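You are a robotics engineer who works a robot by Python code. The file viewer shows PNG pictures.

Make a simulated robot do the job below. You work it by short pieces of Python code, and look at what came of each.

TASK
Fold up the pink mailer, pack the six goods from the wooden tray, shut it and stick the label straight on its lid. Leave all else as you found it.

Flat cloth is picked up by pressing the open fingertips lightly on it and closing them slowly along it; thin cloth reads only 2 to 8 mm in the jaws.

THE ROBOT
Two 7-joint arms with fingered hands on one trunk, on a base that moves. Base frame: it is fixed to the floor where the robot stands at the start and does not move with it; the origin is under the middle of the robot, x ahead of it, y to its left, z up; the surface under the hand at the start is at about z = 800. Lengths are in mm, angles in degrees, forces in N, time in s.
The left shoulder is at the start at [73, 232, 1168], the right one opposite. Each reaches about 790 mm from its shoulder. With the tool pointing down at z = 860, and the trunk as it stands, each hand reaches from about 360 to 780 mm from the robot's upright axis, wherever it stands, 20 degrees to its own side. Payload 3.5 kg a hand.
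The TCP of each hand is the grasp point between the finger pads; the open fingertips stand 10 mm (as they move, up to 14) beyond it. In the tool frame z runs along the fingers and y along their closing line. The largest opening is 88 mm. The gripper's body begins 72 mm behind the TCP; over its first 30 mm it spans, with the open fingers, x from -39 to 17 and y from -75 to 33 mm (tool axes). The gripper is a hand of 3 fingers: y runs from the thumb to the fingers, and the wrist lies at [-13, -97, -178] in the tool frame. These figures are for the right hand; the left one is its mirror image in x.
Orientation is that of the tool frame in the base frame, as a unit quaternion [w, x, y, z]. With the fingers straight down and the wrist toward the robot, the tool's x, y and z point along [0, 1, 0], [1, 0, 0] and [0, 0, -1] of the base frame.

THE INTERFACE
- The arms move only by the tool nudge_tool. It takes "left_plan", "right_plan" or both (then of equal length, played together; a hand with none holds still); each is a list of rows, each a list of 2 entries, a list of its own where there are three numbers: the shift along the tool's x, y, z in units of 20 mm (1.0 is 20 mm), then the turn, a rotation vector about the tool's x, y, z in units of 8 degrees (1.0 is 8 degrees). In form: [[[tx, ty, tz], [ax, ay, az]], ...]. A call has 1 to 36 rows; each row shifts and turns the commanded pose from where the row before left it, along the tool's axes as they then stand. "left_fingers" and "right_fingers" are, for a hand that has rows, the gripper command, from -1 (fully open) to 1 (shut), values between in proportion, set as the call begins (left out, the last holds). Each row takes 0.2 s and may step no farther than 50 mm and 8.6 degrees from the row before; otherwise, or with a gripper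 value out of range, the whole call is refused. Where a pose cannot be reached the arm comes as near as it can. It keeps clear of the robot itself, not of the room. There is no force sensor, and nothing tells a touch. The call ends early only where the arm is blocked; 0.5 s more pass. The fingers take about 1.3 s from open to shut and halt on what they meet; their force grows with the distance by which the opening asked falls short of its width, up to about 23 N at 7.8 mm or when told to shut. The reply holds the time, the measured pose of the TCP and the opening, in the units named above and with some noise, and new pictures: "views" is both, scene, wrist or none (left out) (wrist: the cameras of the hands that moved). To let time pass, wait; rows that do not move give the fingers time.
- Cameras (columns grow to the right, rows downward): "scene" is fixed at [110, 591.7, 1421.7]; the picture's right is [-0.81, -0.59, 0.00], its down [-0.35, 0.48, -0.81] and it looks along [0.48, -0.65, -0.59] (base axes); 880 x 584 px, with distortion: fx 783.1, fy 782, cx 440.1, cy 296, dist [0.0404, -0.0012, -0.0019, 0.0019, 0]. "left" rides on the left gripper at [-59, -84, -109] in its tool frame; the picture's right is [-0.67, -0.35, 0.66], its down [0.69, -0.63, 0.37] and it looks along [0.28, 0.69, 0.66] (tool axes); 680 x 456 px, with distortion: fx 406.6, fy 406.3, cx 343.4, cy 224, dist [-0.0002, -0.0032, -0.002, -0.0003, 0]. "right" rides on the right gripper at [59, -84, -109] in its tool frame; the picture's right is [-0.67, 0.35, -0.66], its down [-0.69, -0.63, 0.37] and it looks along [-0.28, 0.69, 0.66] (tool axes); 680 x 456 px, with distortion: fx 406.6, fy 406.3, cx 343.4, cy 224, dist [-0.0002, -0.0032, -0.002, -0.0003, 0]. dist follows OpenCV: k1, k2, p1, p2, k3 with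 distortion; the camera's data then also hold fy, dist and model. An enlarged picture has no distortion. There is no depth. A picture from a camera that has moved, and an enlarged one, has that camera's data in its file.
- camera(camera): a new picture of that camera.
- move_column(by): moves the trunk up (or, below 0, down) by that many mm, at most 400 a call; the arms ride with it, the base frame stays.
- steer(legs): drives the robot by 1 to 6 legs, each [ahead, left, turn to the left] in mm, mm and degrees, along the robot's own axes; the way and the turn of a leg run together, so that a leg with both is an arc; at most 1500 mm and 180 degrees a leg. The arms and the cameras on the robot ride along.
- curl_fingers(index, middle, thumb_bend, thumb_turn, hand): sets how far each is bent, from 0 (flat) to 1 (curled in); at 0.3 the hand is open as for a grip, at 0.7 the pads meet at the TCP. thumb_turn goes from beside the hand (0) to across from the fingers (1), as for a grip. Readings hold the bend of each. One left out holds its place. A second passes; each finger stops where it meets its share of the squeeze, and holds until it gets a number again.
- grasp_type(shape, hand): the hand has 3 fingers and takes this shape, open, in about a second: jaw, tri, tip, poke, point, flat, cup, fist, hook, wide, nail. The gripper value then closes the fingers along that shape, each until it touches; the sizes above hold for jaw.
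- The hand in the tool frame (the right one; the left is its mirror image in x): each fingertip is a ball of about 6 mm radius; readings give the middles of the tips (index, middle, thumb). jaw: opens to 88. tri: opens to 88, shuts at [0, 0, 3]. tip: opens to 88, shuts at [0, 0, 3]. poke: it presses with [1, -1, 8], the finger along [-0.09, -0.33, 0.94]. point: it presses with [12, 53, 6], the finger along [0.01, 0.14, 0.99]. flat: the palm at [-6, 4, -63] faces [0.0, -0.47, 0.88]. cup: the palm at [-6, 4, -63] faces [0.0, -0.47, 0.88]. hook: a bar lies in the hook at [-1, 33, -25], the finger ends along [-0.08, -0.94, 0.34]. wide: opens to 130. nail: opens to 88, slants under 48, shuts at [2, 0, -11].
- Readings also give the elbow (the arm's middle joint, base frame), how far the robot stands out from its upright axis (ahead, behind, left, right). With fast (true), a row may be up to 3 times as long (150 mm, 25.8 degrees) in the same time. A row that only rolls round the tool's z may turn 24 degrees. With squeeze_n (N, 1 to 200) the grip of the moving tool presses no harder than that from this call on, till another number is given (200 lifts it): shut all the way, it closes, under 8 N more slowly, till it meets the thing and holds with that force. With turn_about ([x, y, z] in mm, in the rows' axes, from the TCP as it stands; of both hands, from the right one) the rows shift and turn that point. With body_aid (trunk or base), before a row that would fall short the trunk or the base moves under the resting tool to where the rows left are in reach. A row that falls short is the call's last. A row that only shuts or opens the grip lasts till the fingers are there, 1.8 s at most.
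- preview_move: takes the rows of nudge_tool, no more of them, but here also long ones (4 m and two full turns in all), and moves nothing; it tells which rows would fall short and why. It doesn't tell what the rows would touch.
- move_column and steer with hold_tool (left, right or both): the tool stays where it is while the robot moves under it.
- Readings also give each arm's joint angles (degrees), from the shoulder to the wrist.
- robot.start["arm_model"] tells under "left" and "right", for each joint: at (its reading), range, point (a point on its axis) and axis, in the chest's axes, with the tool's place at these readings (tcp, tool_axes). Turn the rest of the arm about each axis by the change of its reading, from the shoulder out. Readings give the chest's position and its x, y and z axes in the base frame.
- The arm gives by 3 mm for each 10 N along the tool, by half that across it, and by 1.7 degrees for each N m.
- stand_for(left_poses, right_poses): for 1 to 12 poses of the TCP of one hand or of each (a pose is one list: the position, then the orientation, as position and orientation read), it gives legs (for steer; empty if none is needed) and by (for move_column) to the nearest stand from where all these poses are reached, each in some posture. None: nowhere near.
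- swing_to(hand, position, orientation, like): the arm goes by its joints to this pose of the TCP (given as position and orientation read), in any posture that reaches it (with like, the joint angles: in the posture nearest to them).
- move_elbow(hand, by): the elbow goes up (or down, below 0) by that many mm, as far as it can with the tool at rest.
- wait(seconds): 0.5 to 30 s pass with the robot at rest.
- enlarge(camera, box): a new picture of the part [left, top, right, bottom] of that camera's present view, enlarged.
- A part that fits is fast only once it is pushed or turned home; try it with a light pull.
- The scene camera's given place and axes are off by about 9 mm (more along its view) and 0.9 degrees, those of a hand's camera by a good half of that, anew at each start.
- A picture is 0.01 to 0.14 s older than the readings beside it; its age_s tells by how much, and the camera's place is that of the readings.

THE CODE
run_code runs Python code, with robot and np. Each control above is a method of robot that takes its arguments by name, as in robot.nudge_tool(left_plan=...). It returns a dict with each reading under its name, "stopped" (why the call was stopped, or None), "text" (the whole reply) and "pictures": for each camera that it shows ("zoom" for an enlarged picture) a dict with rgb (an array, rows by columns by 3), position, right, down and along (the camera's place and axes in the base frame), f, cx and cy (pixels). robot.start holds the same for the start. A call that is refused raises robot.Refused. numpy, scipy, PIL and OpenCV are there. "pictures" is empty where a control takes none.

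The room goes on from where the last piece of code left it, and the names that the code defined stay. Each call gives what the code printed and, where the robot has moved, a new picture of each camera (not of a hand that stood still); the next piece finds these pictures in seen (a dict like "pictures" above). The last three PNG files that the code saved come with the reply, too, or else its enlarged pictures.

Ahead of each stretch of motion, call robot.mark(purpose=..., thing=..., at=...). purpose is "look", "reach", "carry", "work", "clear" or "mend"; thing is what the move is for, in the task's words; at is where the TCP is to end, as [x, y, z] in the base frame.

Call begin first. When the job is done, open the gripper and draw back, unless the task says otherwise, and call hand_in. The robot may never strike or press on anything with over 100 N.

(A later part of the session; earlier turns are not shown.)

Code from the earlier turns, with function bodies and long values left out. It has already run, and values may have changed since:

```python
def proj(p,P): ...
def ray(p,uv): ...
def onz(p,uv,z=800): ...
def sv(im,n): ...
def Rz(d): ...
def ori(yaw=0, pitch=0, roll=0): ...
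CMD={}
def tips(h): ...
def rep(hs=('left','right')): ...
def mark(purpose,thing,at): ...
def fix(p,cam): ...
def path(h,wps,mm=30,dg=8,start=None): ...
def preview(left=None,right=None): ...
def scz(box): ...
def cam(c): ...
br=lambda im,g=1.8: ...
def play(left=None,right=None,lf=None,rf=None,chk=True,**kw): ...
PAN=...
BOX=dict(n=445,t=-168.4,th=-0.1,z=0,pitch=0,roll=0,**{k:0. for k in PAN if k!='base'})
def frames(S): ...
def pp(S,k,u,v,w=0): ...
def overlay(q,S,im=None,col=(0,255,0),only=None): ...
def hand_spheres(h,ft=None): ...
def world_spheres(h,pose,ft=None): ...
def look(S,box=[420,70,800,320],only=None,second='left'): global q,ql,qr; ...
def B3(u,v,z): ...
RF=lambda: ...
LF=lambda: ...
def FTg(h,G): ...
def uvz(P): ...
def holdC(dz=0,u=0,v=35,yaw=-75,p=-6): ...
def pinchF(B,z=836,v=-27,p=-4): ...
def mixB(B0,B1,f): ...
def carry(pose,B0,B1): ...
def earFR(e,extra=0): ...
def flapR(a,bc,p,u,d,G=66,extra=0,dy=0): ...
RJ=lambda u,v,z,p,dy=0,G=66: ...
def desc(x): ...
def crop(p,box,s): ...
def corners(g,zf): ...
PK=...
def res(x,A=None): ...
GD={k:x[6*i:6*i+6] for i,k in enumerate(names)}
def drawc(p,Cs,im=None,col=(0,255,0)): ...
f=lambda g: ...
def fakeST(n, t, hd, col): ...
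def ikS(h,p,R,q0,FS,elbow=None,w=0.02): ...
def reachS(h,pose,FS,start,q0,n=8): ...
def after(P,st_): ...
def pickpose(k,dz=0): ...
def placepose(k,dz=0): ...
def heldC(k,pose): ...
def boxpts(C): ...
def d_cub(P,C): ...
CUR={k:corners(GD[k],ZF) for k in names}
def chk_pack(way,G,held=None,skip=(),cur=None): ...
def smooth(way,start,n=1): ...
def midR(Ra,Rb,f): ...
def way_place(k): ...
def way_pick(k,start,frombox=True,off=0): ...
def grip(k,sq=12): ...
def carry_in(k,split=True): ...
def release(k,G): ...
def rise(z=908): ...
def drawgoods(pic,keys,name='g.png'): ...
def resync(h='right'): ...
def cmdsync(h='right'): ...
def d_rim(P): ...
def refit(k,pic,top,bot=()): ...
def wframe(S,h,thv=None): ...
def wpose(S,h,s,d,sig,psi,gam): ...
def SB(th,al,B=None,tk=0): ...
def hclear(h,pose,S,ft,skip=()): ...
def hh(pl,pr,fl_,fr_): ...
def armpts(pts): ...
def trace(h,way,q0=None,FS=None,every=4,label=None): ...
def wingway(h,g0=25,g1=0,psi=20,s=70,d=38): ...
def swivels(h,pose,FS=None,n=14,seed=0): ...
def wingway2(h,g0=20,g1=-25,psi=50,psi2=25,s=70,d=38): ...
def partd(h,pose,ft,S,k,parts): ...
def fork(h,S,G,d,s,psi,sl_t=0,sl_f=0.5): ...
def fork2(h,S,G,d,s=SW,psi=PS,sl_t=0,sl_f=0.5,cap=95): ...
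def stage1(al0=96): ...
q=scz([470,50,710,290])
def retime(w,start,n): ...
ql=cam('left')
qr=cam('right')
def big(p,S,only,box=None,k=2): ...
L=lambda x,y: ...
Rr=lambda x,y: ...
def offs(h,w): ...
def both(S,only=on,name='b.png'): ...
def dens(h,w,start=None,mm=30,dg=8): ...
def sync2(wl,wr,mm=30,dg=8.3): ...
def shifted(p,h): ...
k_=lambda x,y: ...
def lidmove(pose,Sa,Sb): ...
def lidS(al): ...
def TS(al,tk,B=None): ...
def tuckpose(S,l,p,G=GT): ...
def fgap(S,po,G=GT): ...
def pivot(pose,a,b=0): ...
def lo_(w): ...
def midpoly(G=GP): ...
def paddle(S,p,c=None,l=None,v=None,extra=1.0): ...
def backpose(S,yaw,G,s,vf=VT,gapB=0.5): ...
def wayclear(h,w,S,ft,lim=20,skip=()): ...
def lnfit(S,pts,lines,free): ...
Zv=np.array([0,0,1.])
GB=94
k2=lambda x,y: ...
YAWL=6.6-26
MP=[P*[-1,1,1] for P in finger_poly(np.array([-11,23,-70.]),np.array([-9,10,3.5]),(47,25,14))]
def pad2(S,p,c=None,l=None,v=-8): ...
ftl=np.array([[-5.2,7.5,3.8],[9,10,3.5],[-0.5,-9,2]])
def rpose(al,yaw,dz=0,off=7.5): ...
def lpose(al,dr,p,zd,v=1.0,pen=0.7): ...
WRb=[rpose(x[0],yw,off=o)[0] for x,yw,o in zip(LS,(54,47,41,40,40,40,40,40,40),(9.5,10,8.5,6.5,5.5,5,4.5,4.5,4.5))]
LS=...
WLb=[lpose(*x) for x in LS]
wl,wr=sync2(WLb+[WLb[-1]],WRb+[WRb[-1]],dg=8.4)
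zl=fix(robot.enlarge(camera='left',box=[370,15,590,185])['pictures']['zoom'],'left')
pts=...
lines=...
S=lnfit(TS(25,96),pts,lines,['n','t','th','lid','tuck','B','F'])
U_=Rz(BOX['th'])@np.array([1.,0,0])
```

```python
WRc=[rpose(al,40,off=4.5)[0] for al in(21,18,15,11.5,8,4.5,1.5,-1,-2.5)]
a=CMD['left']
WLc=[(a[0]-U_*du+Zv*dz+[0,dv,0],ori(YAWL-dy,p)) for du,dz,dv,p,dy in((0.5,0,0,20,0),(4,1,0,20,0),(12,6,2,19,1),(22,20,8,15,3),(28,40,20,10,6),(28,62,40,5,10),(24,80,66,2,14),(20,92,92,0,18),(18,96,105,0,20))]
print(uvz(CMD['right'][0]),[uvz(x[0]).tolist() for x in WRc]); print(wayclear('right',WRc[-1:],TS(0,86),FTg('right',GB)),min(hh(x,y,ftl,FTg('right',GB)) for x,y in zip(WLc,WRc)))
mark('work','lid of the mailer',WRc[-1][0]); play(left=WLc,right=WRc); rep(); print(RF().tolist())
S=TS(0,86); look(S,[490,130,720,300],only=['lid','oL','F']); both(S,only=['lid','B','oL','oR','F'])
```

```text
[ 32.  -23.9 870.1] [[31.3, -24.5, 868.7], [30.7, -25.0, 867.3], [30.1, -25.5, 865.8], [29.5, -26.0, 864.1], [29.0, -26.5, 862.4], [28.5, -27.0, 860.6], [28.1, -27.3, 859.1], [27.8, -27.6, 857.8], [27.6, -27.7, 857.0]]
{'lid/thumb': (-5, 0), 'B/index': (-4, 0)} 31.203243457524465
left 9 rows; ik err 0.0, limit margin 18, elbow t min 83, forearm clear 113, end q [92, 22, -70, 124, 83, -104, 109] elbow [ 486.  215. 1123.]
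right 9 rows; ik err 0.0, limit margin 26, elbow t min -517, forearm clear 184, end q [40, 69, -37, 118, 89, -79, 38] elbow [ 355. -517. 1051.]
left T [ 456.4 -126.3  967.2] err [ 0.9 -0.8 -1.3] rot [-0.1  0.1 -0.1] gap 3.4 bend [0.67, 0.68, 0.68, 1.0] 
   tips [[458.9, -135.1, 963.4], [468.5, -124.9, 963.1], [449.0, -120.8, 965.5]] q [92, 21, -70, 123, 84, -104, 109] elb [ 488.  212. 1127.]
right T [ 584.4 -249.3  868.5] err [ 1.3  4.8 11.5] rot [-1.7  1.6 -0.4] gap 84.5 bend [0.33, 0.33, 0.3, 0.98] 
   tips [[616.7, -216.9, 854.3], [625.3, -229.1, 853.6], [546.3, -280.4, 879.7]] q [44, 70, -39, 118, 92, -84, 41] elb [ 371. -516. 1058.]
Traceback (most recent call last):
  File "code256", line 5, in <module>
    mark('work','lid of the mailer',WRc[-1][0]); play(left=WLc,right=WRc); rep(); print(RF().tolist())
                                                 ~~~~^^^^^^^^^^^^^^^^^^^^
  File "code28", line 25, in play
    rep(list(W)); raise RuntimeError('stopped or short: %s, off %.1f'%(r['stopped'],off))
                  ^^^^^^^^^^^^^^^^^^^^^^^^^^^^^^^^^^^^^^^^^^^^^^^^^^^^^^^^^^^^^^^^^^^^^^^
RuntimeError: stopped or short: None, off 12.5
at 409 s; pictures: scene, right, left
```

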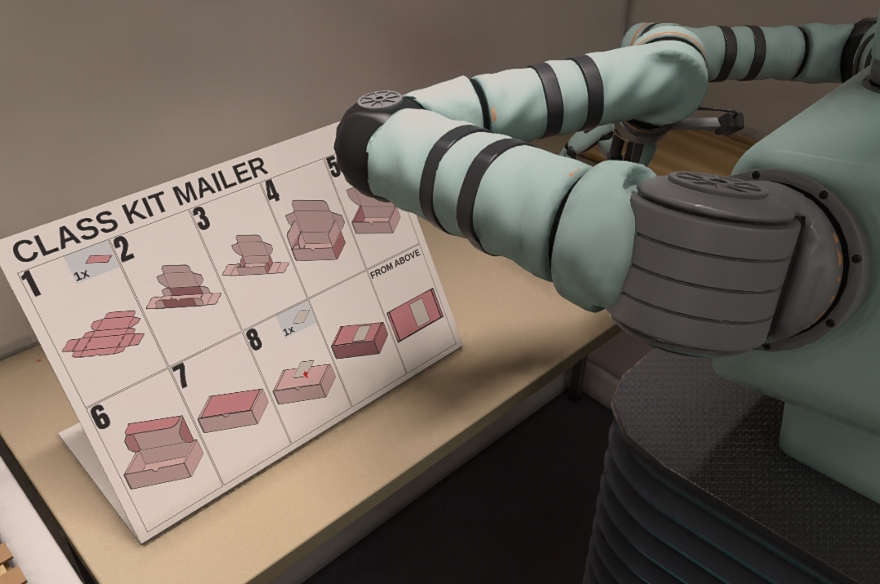

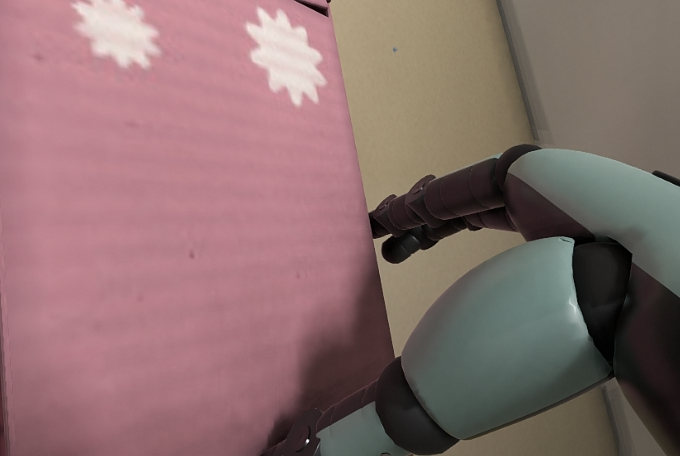

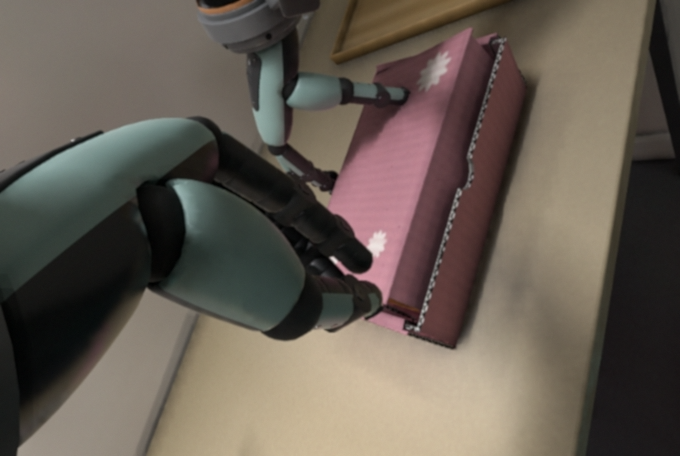

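```python
ql=cam('left'); qr=cam('right')
zl=fix(robot.enlarge(camera='left',box=[340,210,500,360])['pictures']['zoom'],'left'); zl2=fix(robot.enlarge(camera='left',box=[370,10,550,140])['pictures']['zoom'],'left')
pts=[(ql,'F',(-117.7,-105,0),(505,39)),(ql,'F',(-117.7,105,0),(418,333)),(ql,'base',(-58,-109.7,0),(526,82)),(ql,'base',(-58,109.7,0),(455,347)),(ql,'lid',(227.5,-96.5,-1.2),(470,29)),(ql,'lid',(227.5,96.5,-1.2),(388,301)),(ql,'B',(118,-105,0),(378,66))]
lines=[(qr,'lid',(117,-96,-1.2),(117,96,-1.2),[(331,20),(393,350)])]
S=lnfit(TS(10,88),pts,lines,['n','t','th','lid','B','F']); print('alpha',180-S['B']-S['lid'])
for tk in(85,90,95): S['tuck']=tk; print(tk,(Rz(-S['th'])@(pp(S,'tuck',282.6,0)-[S['n'],S['t'],0])).round(1))
print([(Rz(-S['th'])@(pp(S,'wL',u,149.1)-[S['n'],S['t'],0])).round(1) for u in(167,202.8)])
sv(br(zl['rgb'],1.6),'a.png'); sv(br(zl2['rgb'],1.6),'b.png')
```

```text
{'n': 556.3, 't': -226.5, 'th': -1.8, 'lid': 74.2, 'B': 94.4, 'F': 81.9} res [-0.5 -2.6  0.8 -2.  -0.   1.  -0.8  2.1  1.7 -1.5 -0.7  1.1  0.   2.2
  1.   1. ]
alpha 11.388693886629568
85 [-70.6   0.  831. ]
90 [-65.9   0.  829.8]
95 [-61.1   0.  829.1]
[array([ -6.1,  97.4, 820.3]), array([-41.2,  97.4, 827.4])]
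at 409 s; pictures: a.png, b.png
```

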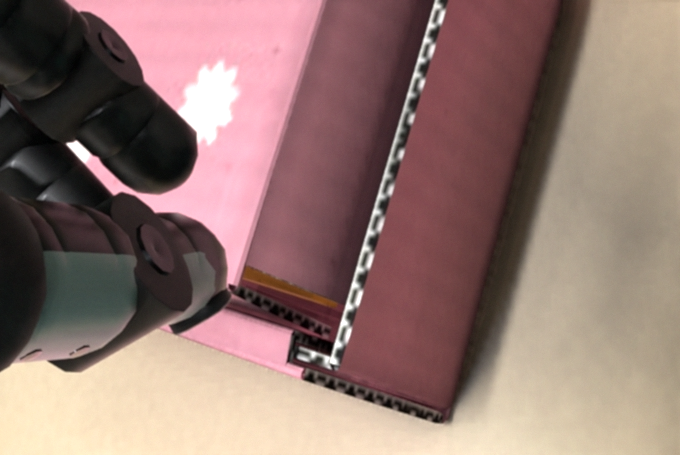

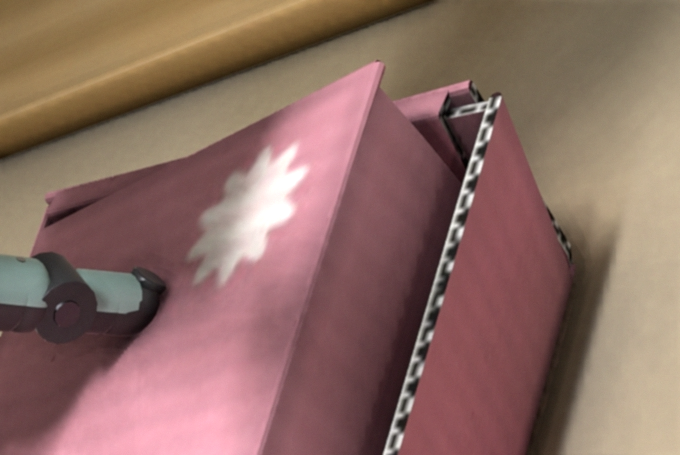

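```python
BOX.update({k:S[k] for k in('n','t','th','F')}); BOX['B']=93; U_=Rz(BOX['th'])@np.array([1.,0,0]); V_=Rz(BOX['th'])@np.array([0,1.,0])
print('camera',uvz(zl['position']))
for px in((250,272),(290,287),(335,305)):
    print(px,[uvz(onz(zl,np.array(px,float),z)).tolist() for z in(824,812.8,805)])
z3=fix(robot.enlarge(camera='left',box=[385,285,435,335])['pictures']['zoom'],'left'); sv(br(z3['rgb'],2.2),'a.png')
for k,C in CUR.items():
    L_=(C-np.array([564,-228.6,0]))@Rz(-0.8); print(k,L_.min(0).round(1),L_.max(0).round(1))
import glob,os
print(sorted(glob.glob('*.png'))[-30:], len(glob.glob('*.png')))
```

```text
camera [-205.4  108.4 1075. ]
(250, 272) [[-8.8, 89.7, 824.0], [0.0, 88.9, 812.8], [6.1, 88.3, 805.0]]
(290, 287) [[-21.9, 90.6, 824.0], [-13.7, 89.8, 812.8], [-8.0, 89.2, 805.0]]
(335, 305) [[-35.8, 91.7, 824.0], [-28.2, 91.0, 812.8], [-23.0, 90.5, 805.0]]
green [-27.7 -54.  820.9] [ 20.7 -18.5 834.5]
yellow [-26.5   2.6 802.4] [ 22.8  89.  813.4]
purple [-28.    7.7 813.2] [ 20.9  77.1 824.8]
blue [-12.3 -17.2 824.7] [  8.9  89.7 845.7]
red [-29.9 -90.1 802.3] [ 22.3 -16.4 821. ]
orange [-42.1 -85.8 820.7] [ 32.1 -56.8 846.1]
['a.png', 'b.png', 'c.png', 'g.png'] 4
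at 409 s; pictures: a.png
```

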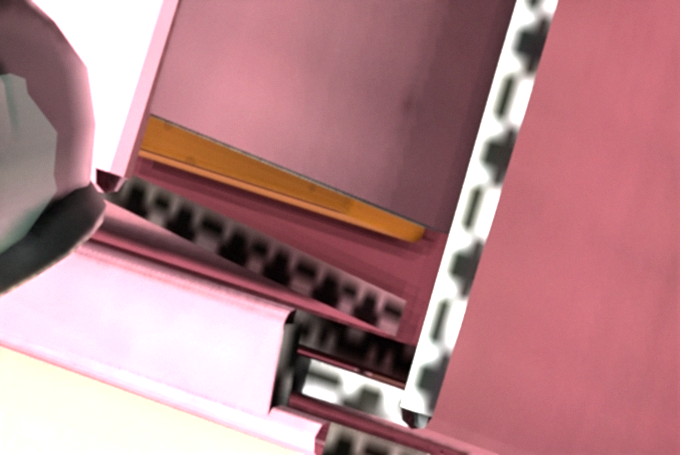

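```python
S=TS(11.4,96)
def onplane(p,px,k,w=0):
    R_,t_=frames(S)[k]; r=ray(p,np.array(px,float)); s=(w-(p['position']-t_)@R_[:,2])/(r@R_[:,2]); return p['position']+s*r
print('lid corner',uvz(onplane(z3,(108,178),'lid')))
for nm,px,z in(('wing edge inner top',(160,190),876),('wing edge inner bottom',(402,298),828),('wing edge outer bottom',(400,335),828),('strip inner front',(288,314),864),('strip outer front',(272,412),863),('strip inner back',(92,243),864),('yellow near bottom',(424,240),802.5),('yellow far bottom',(140,158),802.5),('F corner',(415,418),862),('tuck edge',(150,116),880),('tuck edge low',(445,233),845)):
    print(nm,uvz(onz(z3,np.array(px,float),z)))
sv(overlay(z3,S,br(z3['rgb'],2.2),only=['wL','tuck','sL','iL']),'a.png')
```

```text
lid corner [-52.5  97.8 883.7]
wing edge inner top [-50.8  97.1 876. ]
wing edge inner bottom [-38.9  97.1 828. ]
wing edge outer bottom [-39.7  99.8 828. ]
strip inner front [-54.8 102.  864. ]
strip outer front [-55.2 108.5 863. ]
strip inner back [-37.  101.4 864. ]
yellow near bottom [-22.2  90.7 802.5]
yellow far bottom [  9.6  90.7 802.5]
F corner [-65.4 105.8 862. ]
tuck edge [-51.3  92.9 880. ]
tuck edge low [-52.3  92.5 845. ]
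at 409 s; pictures: a.png
```

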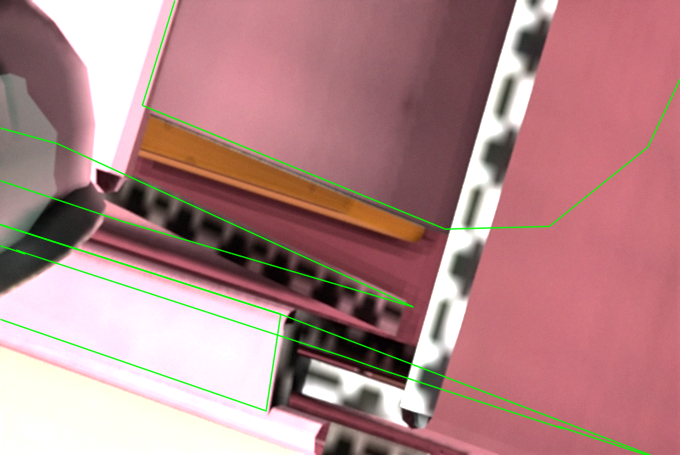

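```python
CAMO=np.array([-59,-84,-109.])
def campose_for(h,C,R): return (np.asarray(C,float)-R@(CAMO*[1 if h=='left' else -1,1,1]),R)
RE=(CMD['right'][0]+[0.5,2.5,7.5],CMD['right'][1])
for yw,pt,cu,cz in((-39,0,-205,1075),(-25,0,-200,1070),(-39,10,-215,1050),(-50,0,-200,1070)):
    P=campose_for('left',B3(cu,-99,cz-802),ori(yw,pt)); w=path('left',[P],mm=40)
    pic=dict(ql); M=P[1]@CMD['left'][1].T
    for k in('right','down','along'): pic[k]=M@ql[k]
    pic['position']=B3(cu,-99,cz-802)
    o=trace('left',w,every=0)
    print(yw,pt,P[0].round(0),'px',proj(pic,B3(-20,-95,20)[None]).round(0),'hands',round(min(hh(x,RE,ftl,FTg('right',GB)) for x in w)),'e %.1f'%max(a[1] for a in o),o[-1][0].round(0),o[-1][2][5].round(0)); preview(left=w,right=[RE])
```

```text
-39 0 [ 451. -326.  966.] px [[395. 332.]] hands -15 e 0.0 [103. -15. -68.  74.  78. -94.  96.] [ 383. -255. 1144.]
left hand would fall short: row 6 (row 6: the arm would meet the robot's body; short by 21.0 mm and 0.0 degrees; no clear posture reaches the last pose from here; it does with the base 0.0 mm ahead and -100.0 to the left; it does with the tool turned by [-11.0, -10.0, 0.0] degrees about the base axes; with body_aid the robot looks for a place from which the rows are in reach)
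left fingertips at the last pose, as now bent (base frame): [[385.0, -413.0, 961.0], [396.0, -404.0, 961.0], [378.0, -397.0, 963.0]]
right fingertips at the last pose, as now bent (base frame): [[565.0, -328.0, 852.0], [572.0, -341.0, 851.0], [485.0, -378.0, 873.0]]
-25 0 [ 454. -301.  961.] px [[419. 276.]] hands -16 e 0.0 [ 105.  -13.  -71.   78.   82. -104.  116.] [ 372. -249. 1139.]
left hand would fall short: row 5 (row 5: the arm would meet the robot's body; short by 18.0 mm and 2.0 degrees; no clear posture reaches the last pose from here; it does with the base -71.0 mm ahead and -71.0 to the left; it does with the tool turned by [-15.0, -2.0, 0.0] degrees about the base axes; with body_aid the robot looks for a place from which the rows are in reach)
left fingertips at the last pose, as now bent (base frame): [[395.0, -389.0, 956.0], [403.0, -377.0, 956.0], [384.0, -375.0, 958.0]]
right fingertips at the last pose, as now bent (base frame): [[565.0, -328.0, 852.0], [572.0, -341.0, 851.0], [485.0, -378.0, 873.0]]
-39 10 [ 454. -337.  957.] px [[409. 377.]] hands -18 e 0.0 [100. -15. -72.  79.  64. -91. 102.] [ 364. -247. 1116.]
left hand would fall short: row 6 (row 6: the arm would meet the robot's body; short by 12.0 mm and 1.0 degrees; no clear posture reaches the last pose from here; it does with the base 0.0 mm ahead and -100.0 to the left; it does with the tool turned by [-11.0, -10.0, 0.0] degrees about the base axes; with body_aid the robot looks for a place from which the rows are in reach)
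left fingertips at the last pose, as now bent (base frame): [[387.0, -425.0, 954.0], [398.0, -415.0, 954.0], [380.0, -408.0, 953.0]]
right fingertips at the last pose, as now bent (base frame): [[565.0, -328.0, 852.0], [572.0, -341.0, 851.0], [485.0, -378.0, 873.0]]
-50 0 [ 452. -346.  961.] px [[387. 382.]] hands -22 e 0.0 [101. -17. -66.  69.  76. -85.  78.] [ 400. -263. 1139.]
left hand would fall short: row 6 (row 6: the arm would meet the robot's body; short by 25.0 mm and 1.0 degrees; no clear posture reaches the last pose from here; it does with the base 0.0 mm ahead and -100.0 to the left; it does with the tool turned by [-26.0, -15.0, 0.0] degrees about the base axes; with body_aid the robot looks for a place from which the rows are in reach)
left fingertips at the last pose, as now bent (base frame): [[381.0, -432.0, 957.0], [393.0, -426.0, 957.0], [377.0, -415.0, 959.0]]
right fingertips at the last pose, as now bent (base frame): [[565.0, -328.0, 852.0], [572.0, -341.0, 851.0], [485.0, -378.0, 873.0]]
at 409 s; pictures: scene
```

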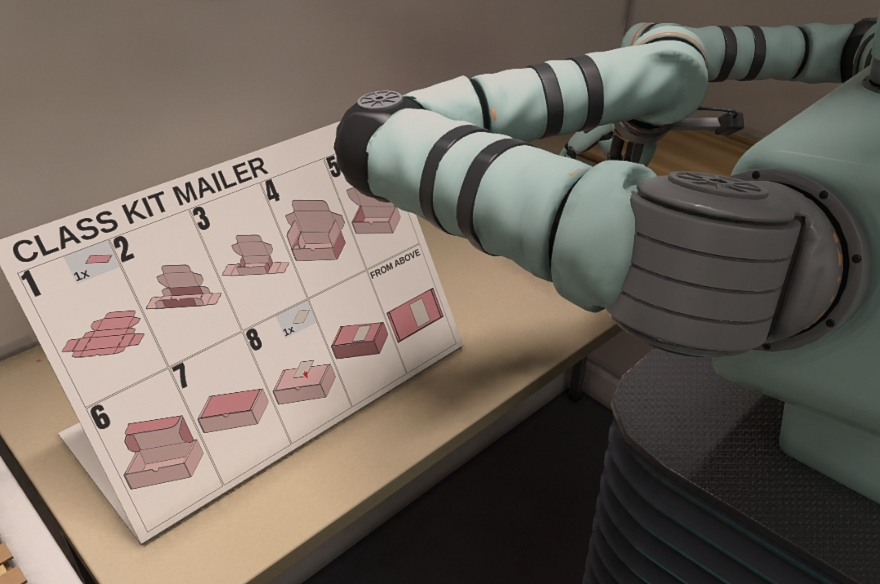

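```python
import inspect
print(BOX); print(rep(['left','right']))
S=TS(11.4,100)
q=scz([480,120,760,306]); ql=cam('left'); qr=cam('right')
sv(br(q['rgb'],1.3),'a.png'); sv(np.vstack([br(ql['rgb'],1.3),br(qr['rgb'],1.3)]),'b.png')
sv(br(cam('scene')['rgb'],1.2),'c.png')
for k,v in PAN.items(): print(k,v)
```

```text
{'n': np.float64(556.2904765363259), 't': np.float64(-226.50338271297318), 'th': np.float64(-1.8178284196951435), 'z': 0.5, 'pitch': 0, 'roll': 0, 'F': np.float64(81.94765853029462), 'B': 93, 'lid': 0, 'tuck': 0.0, 'eFL': 90, 'eBL': 90, 'wL': 89, 'oL': 90, 'sL': 80, 'iL': 100, 'eFR': 90, 'eBR': 90, 'wR': 89, 'oR': 90, 'sR': 80, 'iR': 100}
left T [ 456.4 -126.3  967.2] err [ 0.9 -0.8 -1.3] rot [-0.1  0.1 -0.1] gap 3.4 bend [0.67, 0.68, 0.68, 1.0] 
   tips [[458.9, -135.1, 963.4], [468.5, -124.9, 963.1], [449.0, -120.8, 965.5]] q [92, 21, -70, 123, 84, -104, 109] elb [ 488.  212. 1127.]
right T [ 584.4 -249.3  868.5] err [ 1.3  4.8 11.5] rot [-1.7  1.6 -0.4] gap 84.5 bend [0.33, 0.33, 0.3, 0.98] 
   tips [[616.7, -216.9, 854.3], [625.3, -229.1, 853.6], [546.3, -280.4, 879.7]] q [44, 70, -39, 118, 92, -84, 41] elb [ 371. -516. 1058.]
None
base (None, None, None, [(-57, 108.5), (57, 108.5), (57, -108.5), (-57, -108.5)])
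F ('base', (-57, 0), (0, 1), [(-57, 105), (-117.7, 105), (-117.7, -105), (-57, -105)])
B ('base', (57, 0), (0, -1), [(57, 105), (118, 105), (118, -105), (57, -105)])
lid ('B', (118, 0), (0, -1), [(118, 96.5), (227.5, 96.5), (227.5, -96.5), (118, -96.5)])
tuck ('lid', (227.5, 0), (0, -1), [(227.5, 92.7), (260, 92.7), (271, 89.7), (279.5, 81.5), (282.6, 70), (282.6, -70), (279.5, -81.5), (271, -89.7), (260, -92.7), (227.5, -92.7)])
eFL ('F', (0, 105), (1, 0), [(-59.5, 105), (-59.5, 153.5), (-63.5, 157.6), (-99.5, 157.6), (-113.5, 132), (-115.5, 105)])
eBL ('B', (0, 105), (1, 0), [(59.5, 105), (59.5, 153.5), (63.5, 157.6), (99.5, 157.6), (113.5, 132), (115.5, 105)])
wL ('lid', (0, 96.5), (1, 0), [(120, 96.5), (121.5, 106), (126, 116), (134, 127), (147, 138.5), (167, 149.1), (202.8, 149.1), (220.4, 96.5)])
oL ('base', (0, 108.5), (1, 0), [(-57, 108.5), (-58.3, 114), (-58.3, 169.5), (58.3, 169.5), (58.3, 114), (57, 108.5)])
sL ('oL', (0, 169.5), (1, 0), [(-54.2, 169.5), (-53.9, 176), (53.9, 176), (54.2, 169.5)])
iL ('sL', (0, 176), (1, 0), [(-53.9, 176), (-50.8, 235.4), (-40.5, 235.4), (-39, 238.5), (-20.5, 238.5), (-19, 235.4), (19, 235.4), (20.5, 238.5), (39, 238.5), (40.5, 235.4), (50.8, 235.4), (53.9, 176)])
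eFR ('F', (0, -105), (-1, 0), [(-59.5, -105), (-59.5, -153.5), (-63.5, -157.6), (-99.5, -157.6), (-113.5, -132), (-115.5, -105)])
eBR ('B', (0, -105), (-1, 0), [(59.5, -105), (59.5, -153.5), (63.5, -157.6), (99.5, -157.6), (113.5, -132), (115.5, -105)])
wR ('lid', (0, -96.5), (-1, 0), [(120, -96.5), (121.5, -106), (126, -116), (134, -127), (147, -138.5), (167, -149.1), (202.8, -149.1), (220.4, -96.5)])
oR ('base', (0, -108.5), (-1, 0), [(-57, -108.5), (-58.3, -114), (-58.3, -169.5), (58.3, -169.5), (58.3, -114), (57, -108.5)])
sR ('oR', (0, -169.5), (-1, 0), [(-54.2, -169.5), (-53.9, -176), (53.9, -176), (54.2, -169.5)])
iR ('sR', (0, -176), (-1, 0), [(-53.9, -176), (-50.8, -235.4), (-40.5, -235.4), (-39, -238.5), (-20.5, -238.5), (-19, -235.4), (19, -235.4), (20.5, -238.5), (39, -238.5), (40.5, -235.4), (50.8, -235.4), (53.9, -176)])
at 409 s; pictures: a.png, b.png, c.png
```

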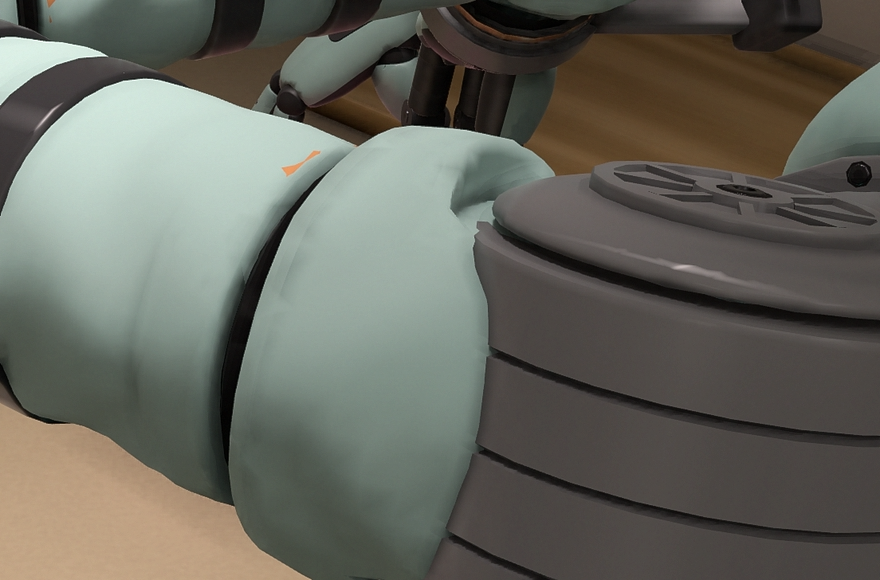

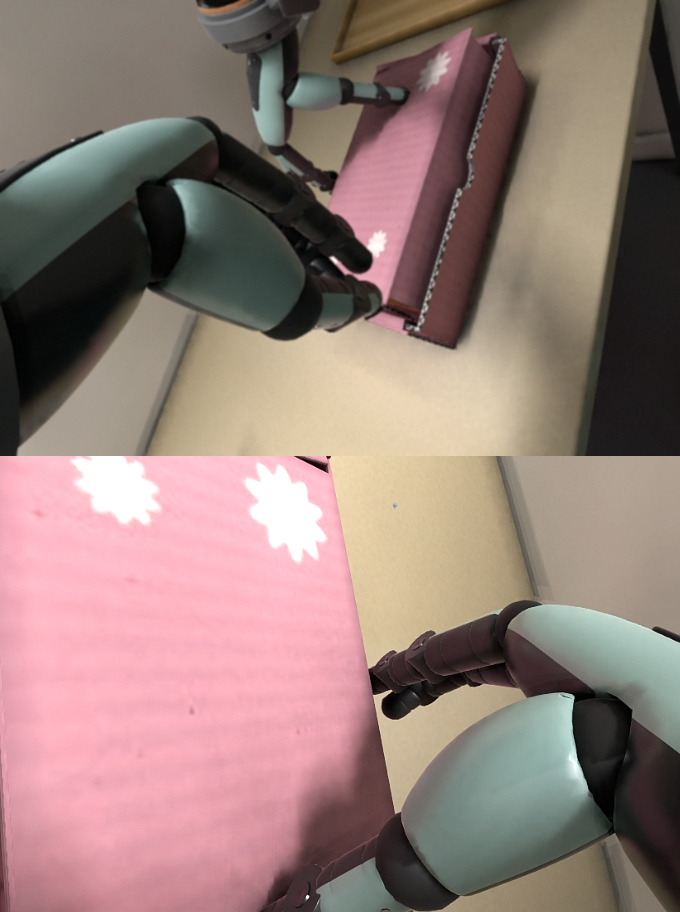

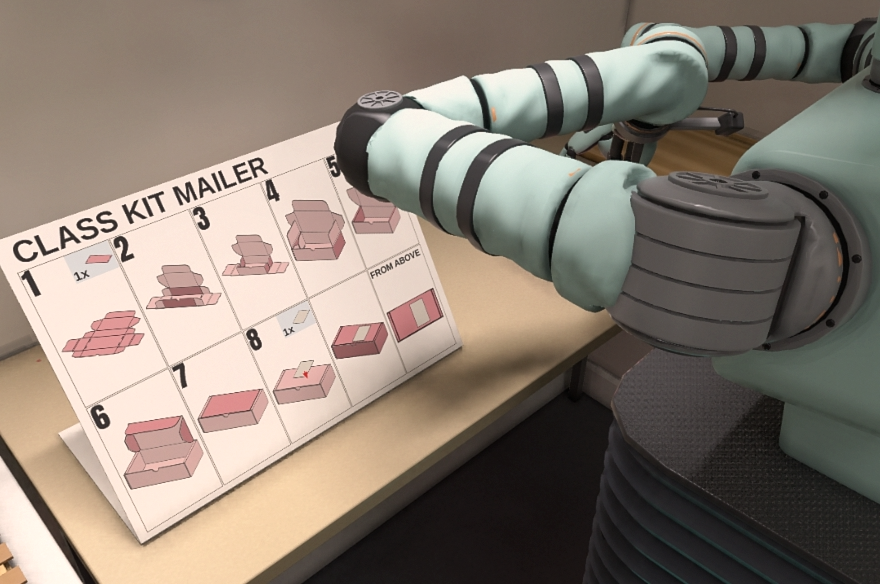

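```python
z1=fix(robot.enlarge(camera='left',box=[430,10,550,100])['pictures']['zoom'],'left')
z2=fix(robot.enlarge(camera='left',box=[350,270,480,360])['pictures']['zoom'],'left')
sv(br(z1['rgb'],1.8),'a.png'); sv(br(z2['rgb'],1.8),'b.png')
q=scz([90,280,470,520]); sv(q['rgb'],'c.png')
```

```text
at 409 s; pictures: a.png, b.png, c.png
```

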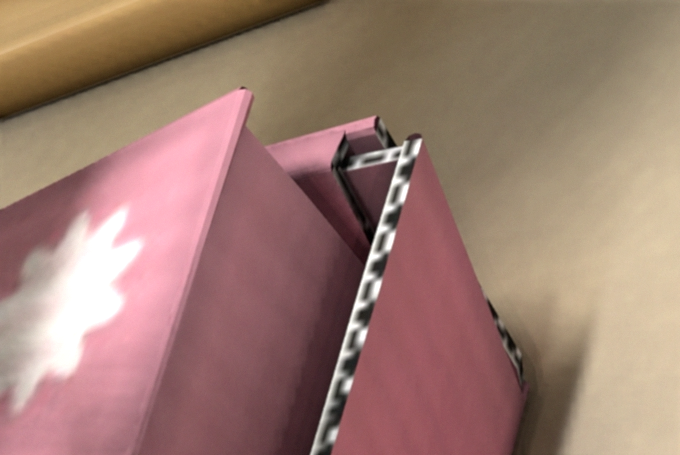

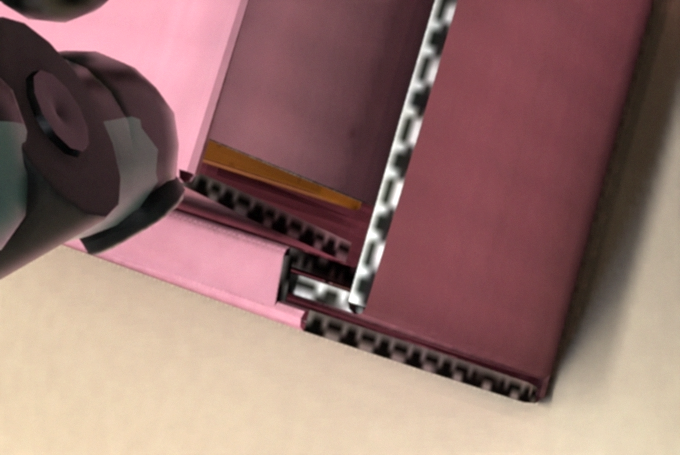

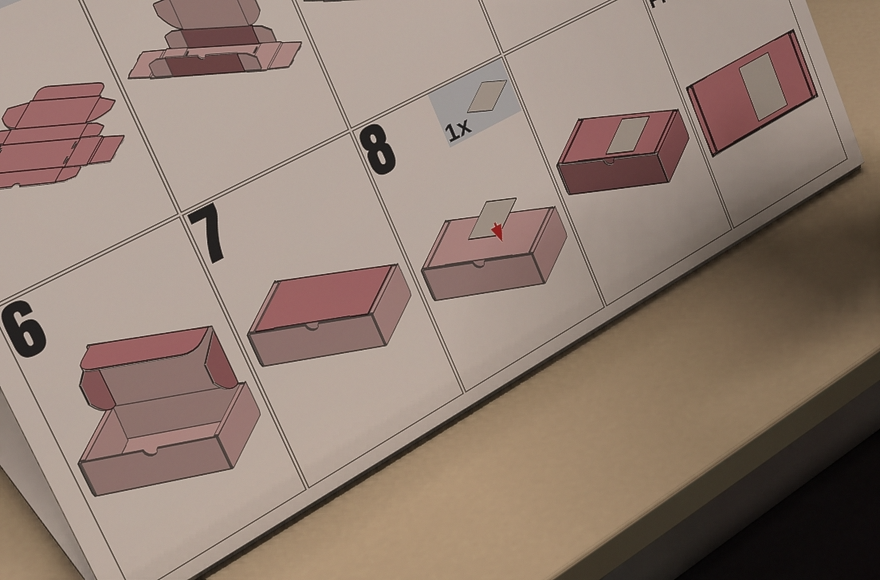

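```python
p,R=CMD['right']
RE=(p+np.array([1.0,4.0,20.0]),R)
mark('mend','pink mailer lid',RE[0])
w=path('right',[(p+np.array([0.5,2.5,8.0]),R,8),(RE[0],R,6)])
play(right=w)
rep(['right'])
S=TS(11.4,105)
ql=cam('left'); qr=cam('right'); both(S,only=['lid','tuck','F','wL','wR','oL','oR'])
```

```text
right 5 rows; ik err 0.0, limit margin 25, elbow t min -515, forearm clear 189, end q [42, 70, -37, 119, 92, -81, 39] elbow [ 359. -515. 1064.]
right T [ 584.9 -250.6  877.4] err [ 0.7 -0.4  0.4] rot [ 0.1 -0.1 -0.2] gap 80.4 bend [0.33, 0.33, 0.33, 0.97] 
   tips [[617.4, -217.6, 865.1], [626.1, -229.7, 864.3], [547.9, -280.7, 884.8]] q [43, 71, -37, 120, 92, -82, 41] elb [ 359. -517. 1063.]
at 411 s; pictures: scene, right, left, b.png
```

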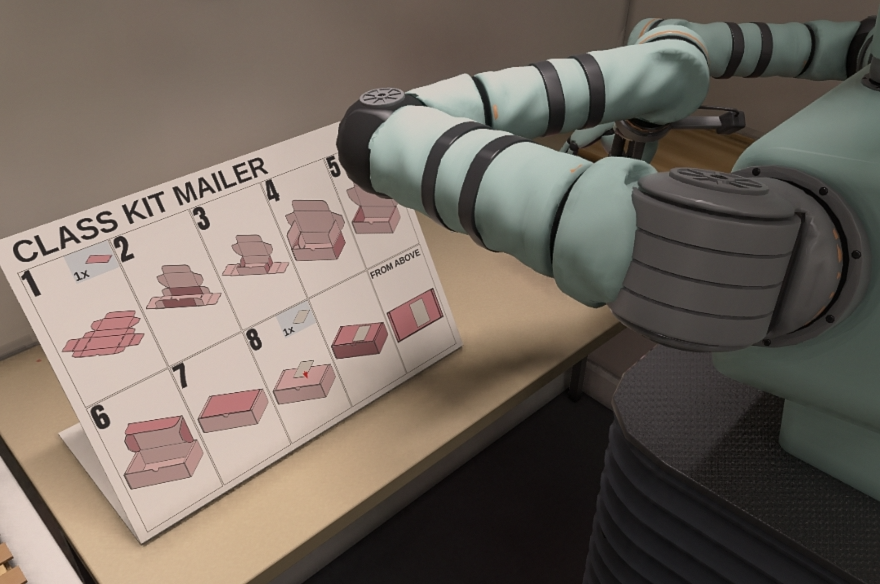

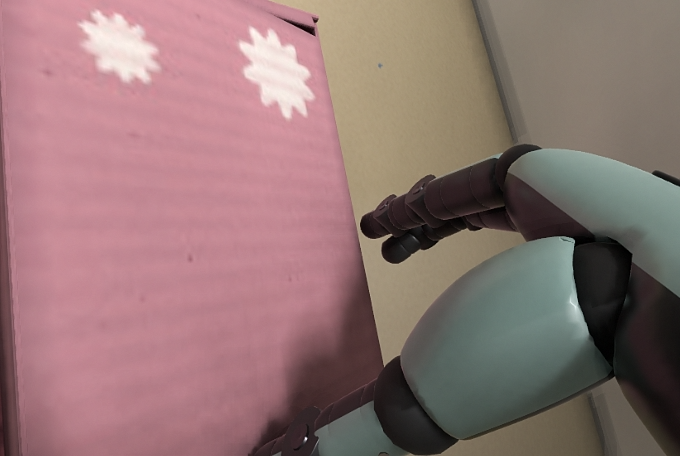

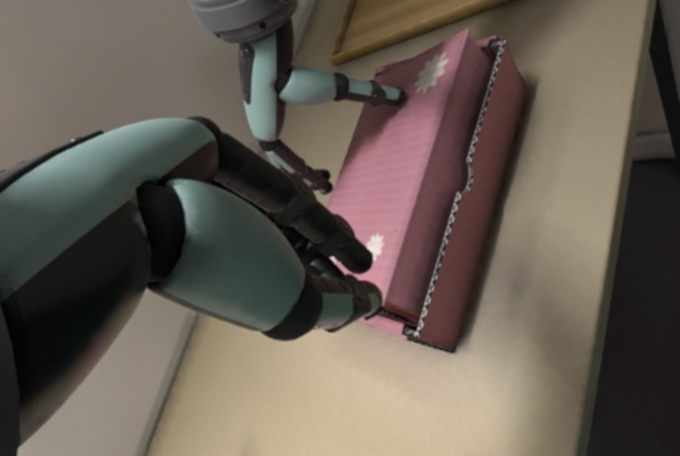

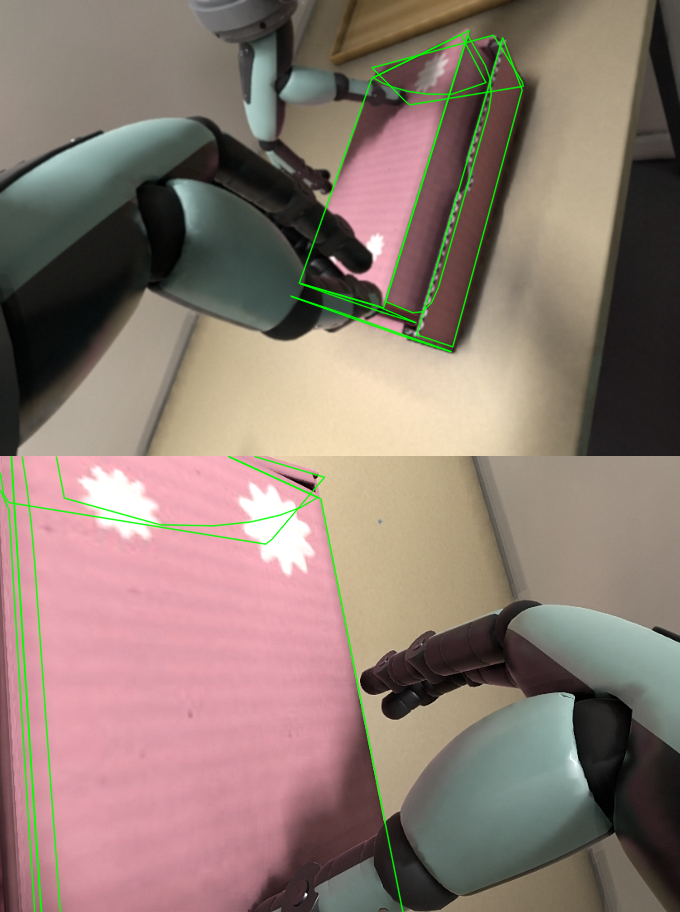

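```python
z1=fix(robot.enlarge(camera='left',box=[340,10,550,150])['pictures']['zoom'],'left')
z2=fix(robot.enlarge(camera='left',box=[350,270,480,360])['pictures']['zoom'],'left')
sv(br(z1['rgb'],1.5),'a.png'); sv(br(z2['rgb'],1.8),'b.png')
print(uvz(ql['position']) if 'position' in ql else ql.keys())
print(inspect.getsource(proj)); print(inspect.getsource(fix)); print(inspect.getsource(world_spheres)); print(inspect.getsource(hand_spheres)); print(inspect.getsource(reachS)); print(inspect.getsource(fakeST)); print(CAMO)
print(GD if 'GD' in globals() else None); print(PK if 'PK' in globals() else None)
```

```text
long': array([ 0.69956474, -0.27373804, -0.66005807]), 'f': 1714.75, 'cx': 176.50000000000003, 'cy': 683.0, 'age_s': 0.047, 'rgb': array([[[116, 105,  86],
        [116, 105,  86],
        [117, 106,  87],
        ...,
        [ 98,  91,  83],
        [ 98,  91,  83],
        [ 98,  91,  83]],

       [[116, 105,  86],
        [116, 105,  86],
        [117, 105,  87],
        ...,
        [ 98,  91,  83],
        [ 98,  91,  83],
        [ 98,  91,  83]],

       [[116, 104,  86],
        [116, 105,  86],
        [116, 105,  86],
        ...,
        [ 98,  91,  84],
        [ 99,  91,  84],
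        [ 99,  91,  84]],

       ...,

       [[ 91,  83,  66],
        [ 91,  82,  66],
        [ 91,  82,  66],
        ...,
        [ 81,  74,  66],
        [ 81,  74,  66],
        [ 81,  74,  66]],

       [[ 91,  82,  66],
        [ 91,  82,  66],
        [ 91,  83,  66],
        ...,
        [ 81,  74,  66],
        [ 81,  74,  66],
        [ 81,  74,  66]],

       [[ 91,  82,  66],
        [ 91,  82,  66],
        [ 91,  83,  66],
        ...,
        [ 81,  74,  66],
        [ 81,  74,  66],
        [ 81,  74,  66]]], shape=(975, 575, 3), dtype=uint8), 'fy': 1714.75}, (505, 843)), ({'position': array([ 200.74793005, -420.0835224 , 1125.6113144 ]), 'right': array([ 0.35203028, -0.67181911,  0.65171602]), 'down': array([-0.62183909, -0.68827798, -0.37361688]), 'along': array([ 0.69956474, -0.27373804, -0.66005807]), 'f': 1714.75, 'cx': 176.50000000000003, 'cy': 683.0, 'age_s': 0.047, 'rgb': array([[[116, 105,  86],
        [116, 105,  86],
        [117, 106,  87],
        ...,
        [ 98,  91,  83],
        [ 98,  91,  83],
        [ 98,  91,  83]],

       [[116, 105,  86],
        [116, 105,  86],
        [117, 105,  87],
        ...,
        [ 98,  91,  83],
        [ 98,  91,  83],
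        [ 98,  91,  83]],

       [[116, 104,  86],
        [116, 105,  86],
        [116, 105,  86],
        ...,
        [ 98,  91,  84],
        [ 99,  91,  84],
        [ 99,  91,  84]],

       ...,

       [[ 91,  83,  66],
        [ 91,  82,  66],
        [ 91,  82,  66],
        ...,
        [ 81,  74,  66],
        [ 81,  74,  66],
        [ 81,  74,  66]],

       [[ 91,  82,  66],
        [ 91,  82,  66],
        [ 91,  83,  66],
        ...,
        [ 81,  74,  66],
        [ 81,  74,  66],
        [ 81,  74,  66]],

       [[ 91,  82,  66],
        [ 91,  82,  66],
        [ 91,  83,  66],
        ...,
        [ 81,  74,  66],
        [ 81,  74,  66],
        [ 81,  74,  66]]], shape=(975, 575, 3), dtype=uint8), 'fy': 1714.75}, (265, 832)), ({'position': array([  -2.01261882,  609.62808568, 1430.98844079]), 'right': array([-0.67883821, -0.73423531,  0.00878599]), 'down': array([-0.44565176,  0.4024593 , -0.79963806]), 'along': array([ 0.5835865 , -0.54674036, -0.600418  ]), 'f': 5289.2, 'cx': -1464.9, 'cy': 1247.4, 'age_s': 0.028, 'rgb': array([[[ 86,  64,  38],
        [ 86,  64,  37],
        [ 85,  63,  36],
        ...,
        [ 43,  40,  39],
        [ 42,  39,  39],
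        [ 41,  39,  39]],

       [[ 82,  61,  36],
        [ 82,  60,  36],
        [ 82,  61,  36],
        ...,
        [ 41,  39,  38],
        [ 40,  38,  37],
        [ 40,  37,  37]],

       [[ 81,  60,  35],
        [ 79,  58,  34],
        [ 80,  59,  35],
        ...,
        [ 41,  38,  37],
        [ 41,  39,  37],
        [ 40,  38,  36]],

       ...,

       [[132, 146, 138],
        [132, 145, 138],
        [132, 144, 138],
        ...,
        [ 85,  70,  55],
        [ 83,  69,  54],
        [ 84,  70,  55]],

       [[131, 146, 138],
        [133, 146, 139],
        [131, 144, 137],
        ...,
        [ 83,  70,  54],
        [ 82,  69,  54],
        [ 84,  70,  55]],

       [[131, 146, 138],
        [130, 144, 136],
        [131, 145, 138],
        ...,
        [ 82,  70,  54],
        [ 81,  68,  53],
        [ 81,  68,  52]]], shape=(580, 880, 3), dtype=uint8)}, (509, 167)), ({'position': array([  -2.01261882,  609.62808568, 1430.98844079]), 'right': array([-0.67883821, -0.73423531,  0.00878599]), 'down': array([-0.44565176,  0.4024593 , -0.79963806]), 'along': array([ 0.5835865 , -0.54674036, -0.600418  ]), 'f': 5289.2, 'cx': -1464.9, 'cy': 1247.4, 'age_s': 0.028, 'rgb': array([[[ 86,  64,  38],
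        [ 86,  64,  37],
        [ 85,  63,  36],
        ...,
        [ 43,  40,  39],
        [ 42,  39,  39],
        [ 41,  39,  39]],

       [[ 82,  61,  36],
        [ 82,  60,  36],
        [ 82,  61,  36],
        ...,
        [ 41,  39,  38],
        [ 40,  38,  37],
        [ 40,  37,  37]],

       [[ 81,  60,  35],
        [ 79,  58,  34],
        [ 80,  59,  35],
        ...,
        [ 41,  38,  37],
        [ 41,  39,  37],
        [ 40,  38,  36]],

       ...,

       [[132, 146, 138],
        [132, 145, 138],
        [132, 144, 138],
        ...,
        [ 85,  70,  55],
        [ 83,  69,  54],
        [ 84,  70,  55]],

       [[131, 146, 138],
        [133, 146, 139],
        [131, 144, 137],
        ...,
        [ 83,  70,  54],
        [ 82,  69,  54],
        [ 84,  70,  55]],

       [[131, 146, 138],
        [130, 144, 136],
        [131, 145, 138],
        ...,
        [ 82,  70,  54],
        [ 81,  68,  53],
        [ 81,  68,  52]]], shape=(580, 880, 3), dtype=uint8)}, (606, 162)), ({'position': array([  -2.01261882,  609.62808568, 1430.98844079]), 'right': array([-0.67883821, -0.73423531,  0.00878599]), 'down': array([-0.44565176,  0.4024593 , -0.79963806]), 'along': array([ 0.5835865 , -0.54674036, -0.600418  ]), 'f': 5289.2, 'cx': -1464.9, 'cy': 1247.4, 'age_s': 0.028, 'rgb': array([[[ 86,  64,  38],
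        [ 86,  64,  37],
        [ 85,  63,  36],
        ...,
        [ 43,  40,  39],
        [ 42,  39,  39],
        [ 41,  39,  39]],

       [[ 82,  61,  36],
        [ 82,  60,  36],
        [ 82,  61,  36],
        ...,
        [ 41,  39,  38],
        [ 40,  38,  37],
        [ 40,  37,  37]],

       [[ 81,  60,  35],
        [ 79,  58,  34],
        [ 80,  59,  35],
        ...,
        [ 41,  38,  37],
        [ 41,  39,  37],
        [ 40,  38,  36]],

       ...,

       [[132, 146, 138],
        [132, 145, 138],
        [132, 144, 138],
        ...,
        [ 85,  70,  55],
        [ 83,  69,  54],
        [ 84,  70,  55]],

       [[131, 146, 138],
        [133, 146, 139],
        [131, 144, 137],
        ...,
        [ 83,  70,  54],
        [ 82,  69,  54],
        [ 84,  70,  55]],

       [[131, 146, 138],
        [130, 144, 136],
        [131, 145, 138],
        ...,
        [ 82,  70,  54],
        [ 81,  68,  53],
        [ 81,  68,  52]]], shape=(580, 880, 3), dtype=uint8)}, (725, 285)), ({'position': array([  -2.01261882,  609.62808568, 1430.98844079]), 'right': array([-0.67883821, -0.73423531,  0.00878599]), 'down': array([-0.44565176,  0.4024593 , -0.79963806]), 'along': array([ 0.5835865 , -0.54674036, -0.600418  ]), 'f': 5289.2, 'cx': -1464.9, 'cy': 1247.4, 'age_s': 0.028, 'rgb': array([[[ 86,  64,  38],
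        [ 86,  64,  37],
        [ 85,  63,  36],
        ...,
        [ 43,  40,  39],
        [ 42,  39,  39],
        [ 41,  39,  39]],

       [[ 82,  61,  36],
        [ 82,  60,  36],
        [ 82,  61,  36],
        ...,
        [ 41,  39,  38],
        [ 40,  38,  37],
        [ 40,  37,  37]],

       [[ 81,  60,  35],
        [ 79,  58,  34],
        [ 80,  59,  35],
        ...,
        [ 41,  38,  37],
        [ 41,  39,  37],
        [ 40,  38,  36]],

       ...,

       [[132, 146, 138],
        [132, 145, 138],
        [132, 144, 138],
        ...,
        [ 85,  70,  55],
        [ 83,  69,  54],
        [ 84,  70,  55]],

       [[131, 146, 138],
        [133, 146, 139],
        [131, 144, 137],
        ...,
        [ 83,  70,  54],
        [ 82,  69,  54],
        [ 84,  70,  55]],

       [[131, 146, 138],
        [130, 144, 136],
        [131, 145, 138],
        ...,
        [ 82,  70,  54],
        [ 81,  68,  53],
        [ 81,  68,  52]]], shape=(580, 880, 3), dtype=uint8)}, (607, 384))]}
at 411 s; pictures: a.png, b.png
```

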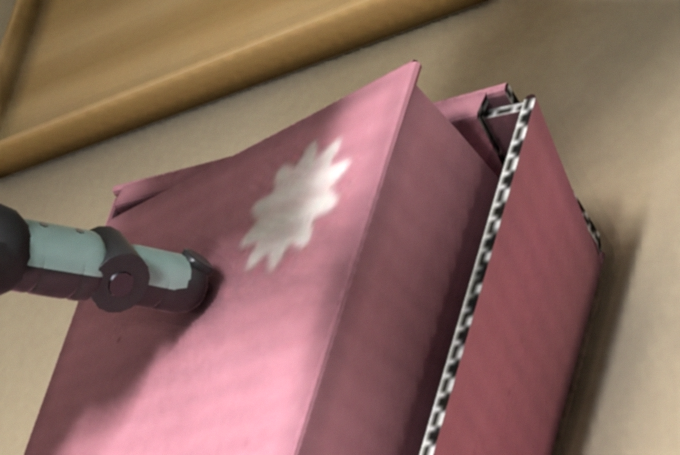

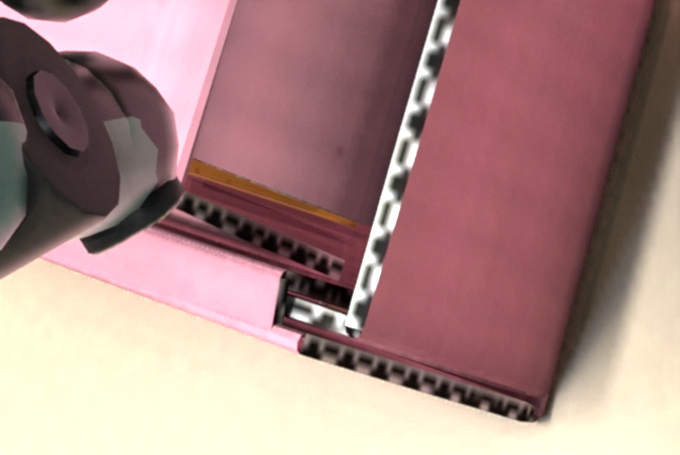

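```python
print(uvz(ql['position']))
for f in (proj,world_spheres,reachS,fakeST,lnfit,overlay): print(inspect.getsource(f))
print(CAMO)
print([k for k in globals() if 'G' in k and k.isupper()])
```

```text
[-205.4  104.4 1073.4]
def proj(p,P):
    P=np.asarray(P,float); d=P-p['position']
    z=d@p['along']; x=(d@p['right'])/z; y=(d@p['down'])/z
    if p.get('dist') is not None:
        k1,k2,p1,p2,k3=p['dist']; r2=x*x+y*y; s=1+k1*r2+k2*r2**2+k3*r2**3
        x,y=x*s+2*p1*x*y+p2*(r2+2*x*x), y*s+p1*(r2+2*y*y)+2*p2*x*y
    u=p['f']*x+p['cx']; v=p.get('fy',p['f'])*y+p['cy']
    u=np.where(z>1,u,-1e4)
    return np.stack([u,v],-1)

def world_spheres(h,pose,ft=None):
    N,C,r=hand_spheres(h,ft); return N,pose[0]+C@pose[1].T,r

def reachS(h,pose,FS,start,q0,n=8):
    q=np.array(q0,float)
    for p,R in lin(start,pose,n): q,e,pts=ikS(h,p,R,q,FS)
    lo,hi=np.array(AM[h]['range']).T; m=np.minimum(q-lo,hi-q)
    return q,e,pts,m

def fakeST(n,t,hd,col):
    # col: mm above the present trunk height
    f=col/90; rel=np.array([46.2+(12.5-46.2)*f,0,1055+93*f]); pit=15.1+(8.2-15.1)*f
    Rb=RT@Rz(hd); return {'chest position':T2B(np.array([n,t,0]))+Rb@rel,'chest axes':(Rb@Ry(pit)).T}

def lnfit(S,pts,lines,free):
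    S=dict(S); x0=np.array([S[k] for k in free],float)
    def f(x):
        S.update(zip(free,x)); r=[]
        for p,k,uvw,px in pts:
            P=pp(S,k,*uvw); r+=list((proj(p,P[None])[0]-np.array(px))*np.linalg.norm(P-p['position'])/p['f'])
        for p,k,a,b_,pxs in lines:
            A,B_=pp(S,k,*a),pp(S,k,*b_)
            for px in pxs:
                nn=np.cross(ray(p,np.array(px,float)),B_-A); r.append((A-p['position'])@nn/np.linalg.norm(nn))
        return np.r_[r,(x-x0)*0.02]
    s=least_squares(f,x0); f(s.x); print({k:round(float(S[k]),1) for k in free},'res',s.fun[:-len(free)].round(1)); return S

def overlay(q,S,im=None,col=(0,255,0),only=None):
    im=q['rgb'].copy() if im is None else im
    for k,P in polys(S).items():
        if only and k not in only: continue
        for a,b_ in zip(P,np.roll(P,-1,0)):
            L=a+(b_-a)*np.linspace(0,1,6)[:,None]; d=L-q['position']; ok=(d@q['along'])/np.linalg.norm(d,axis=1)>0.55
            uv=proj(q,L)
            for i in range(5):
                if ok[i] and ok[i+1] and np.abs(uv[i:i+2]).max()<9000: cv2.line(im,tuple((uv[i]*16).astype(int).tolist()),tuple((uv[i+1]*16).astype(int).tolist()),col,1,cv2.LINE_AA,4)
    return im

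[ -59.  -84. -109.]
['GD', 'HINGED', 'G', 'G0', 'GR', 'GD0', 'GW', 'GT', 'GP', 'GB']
at 411 s; pictures: none, as the robot has not moved
```

```python
p,R=CMD['right']
w=path('right',[(p+np.array([-2.0,0,7.0]),R,4)])
mark('mend','pink mailer lid',w[-1][0])
play(right=w); rep(['right'])
z1=fix(robot.enlarge(camera='left',box=[340,10,550,150])['pictures']['zoom'],'left')
z2=fix(robot.enlarge(camera='left',box=[350,270,480,360])['pictures']['zoom'],'left')
sv(br(z1['rgb'],1.5),'a.png'); sv(br(z2['rgb'],1.5),'b.png')
```

```text
right 2 rows; ik err 0.0, limit margin 24, elbow t min -519, forearm clear 196, end q [43, 71, -37, 120, 93, -82, 41] elbow [ 362. -519. 1067.]
right T [ 581.3 -249.5  884. ] err [-0.9  0.7 -0. ] rot [ 0.2 -0.2 -0.3] gap 81.3 bend [0.33, 0.33, 0.32, 0.97] 
   tips [[613.9, -216.6, 871.8], [622.6, -228.7, 871.0], [545.6, -278.9, 890.9]] q [44, 72, -37, 121, 93, -82, 42] elb [ 362. -520. 1068.]
at 412 s; pictures: scene, right, a.png, b.png
```

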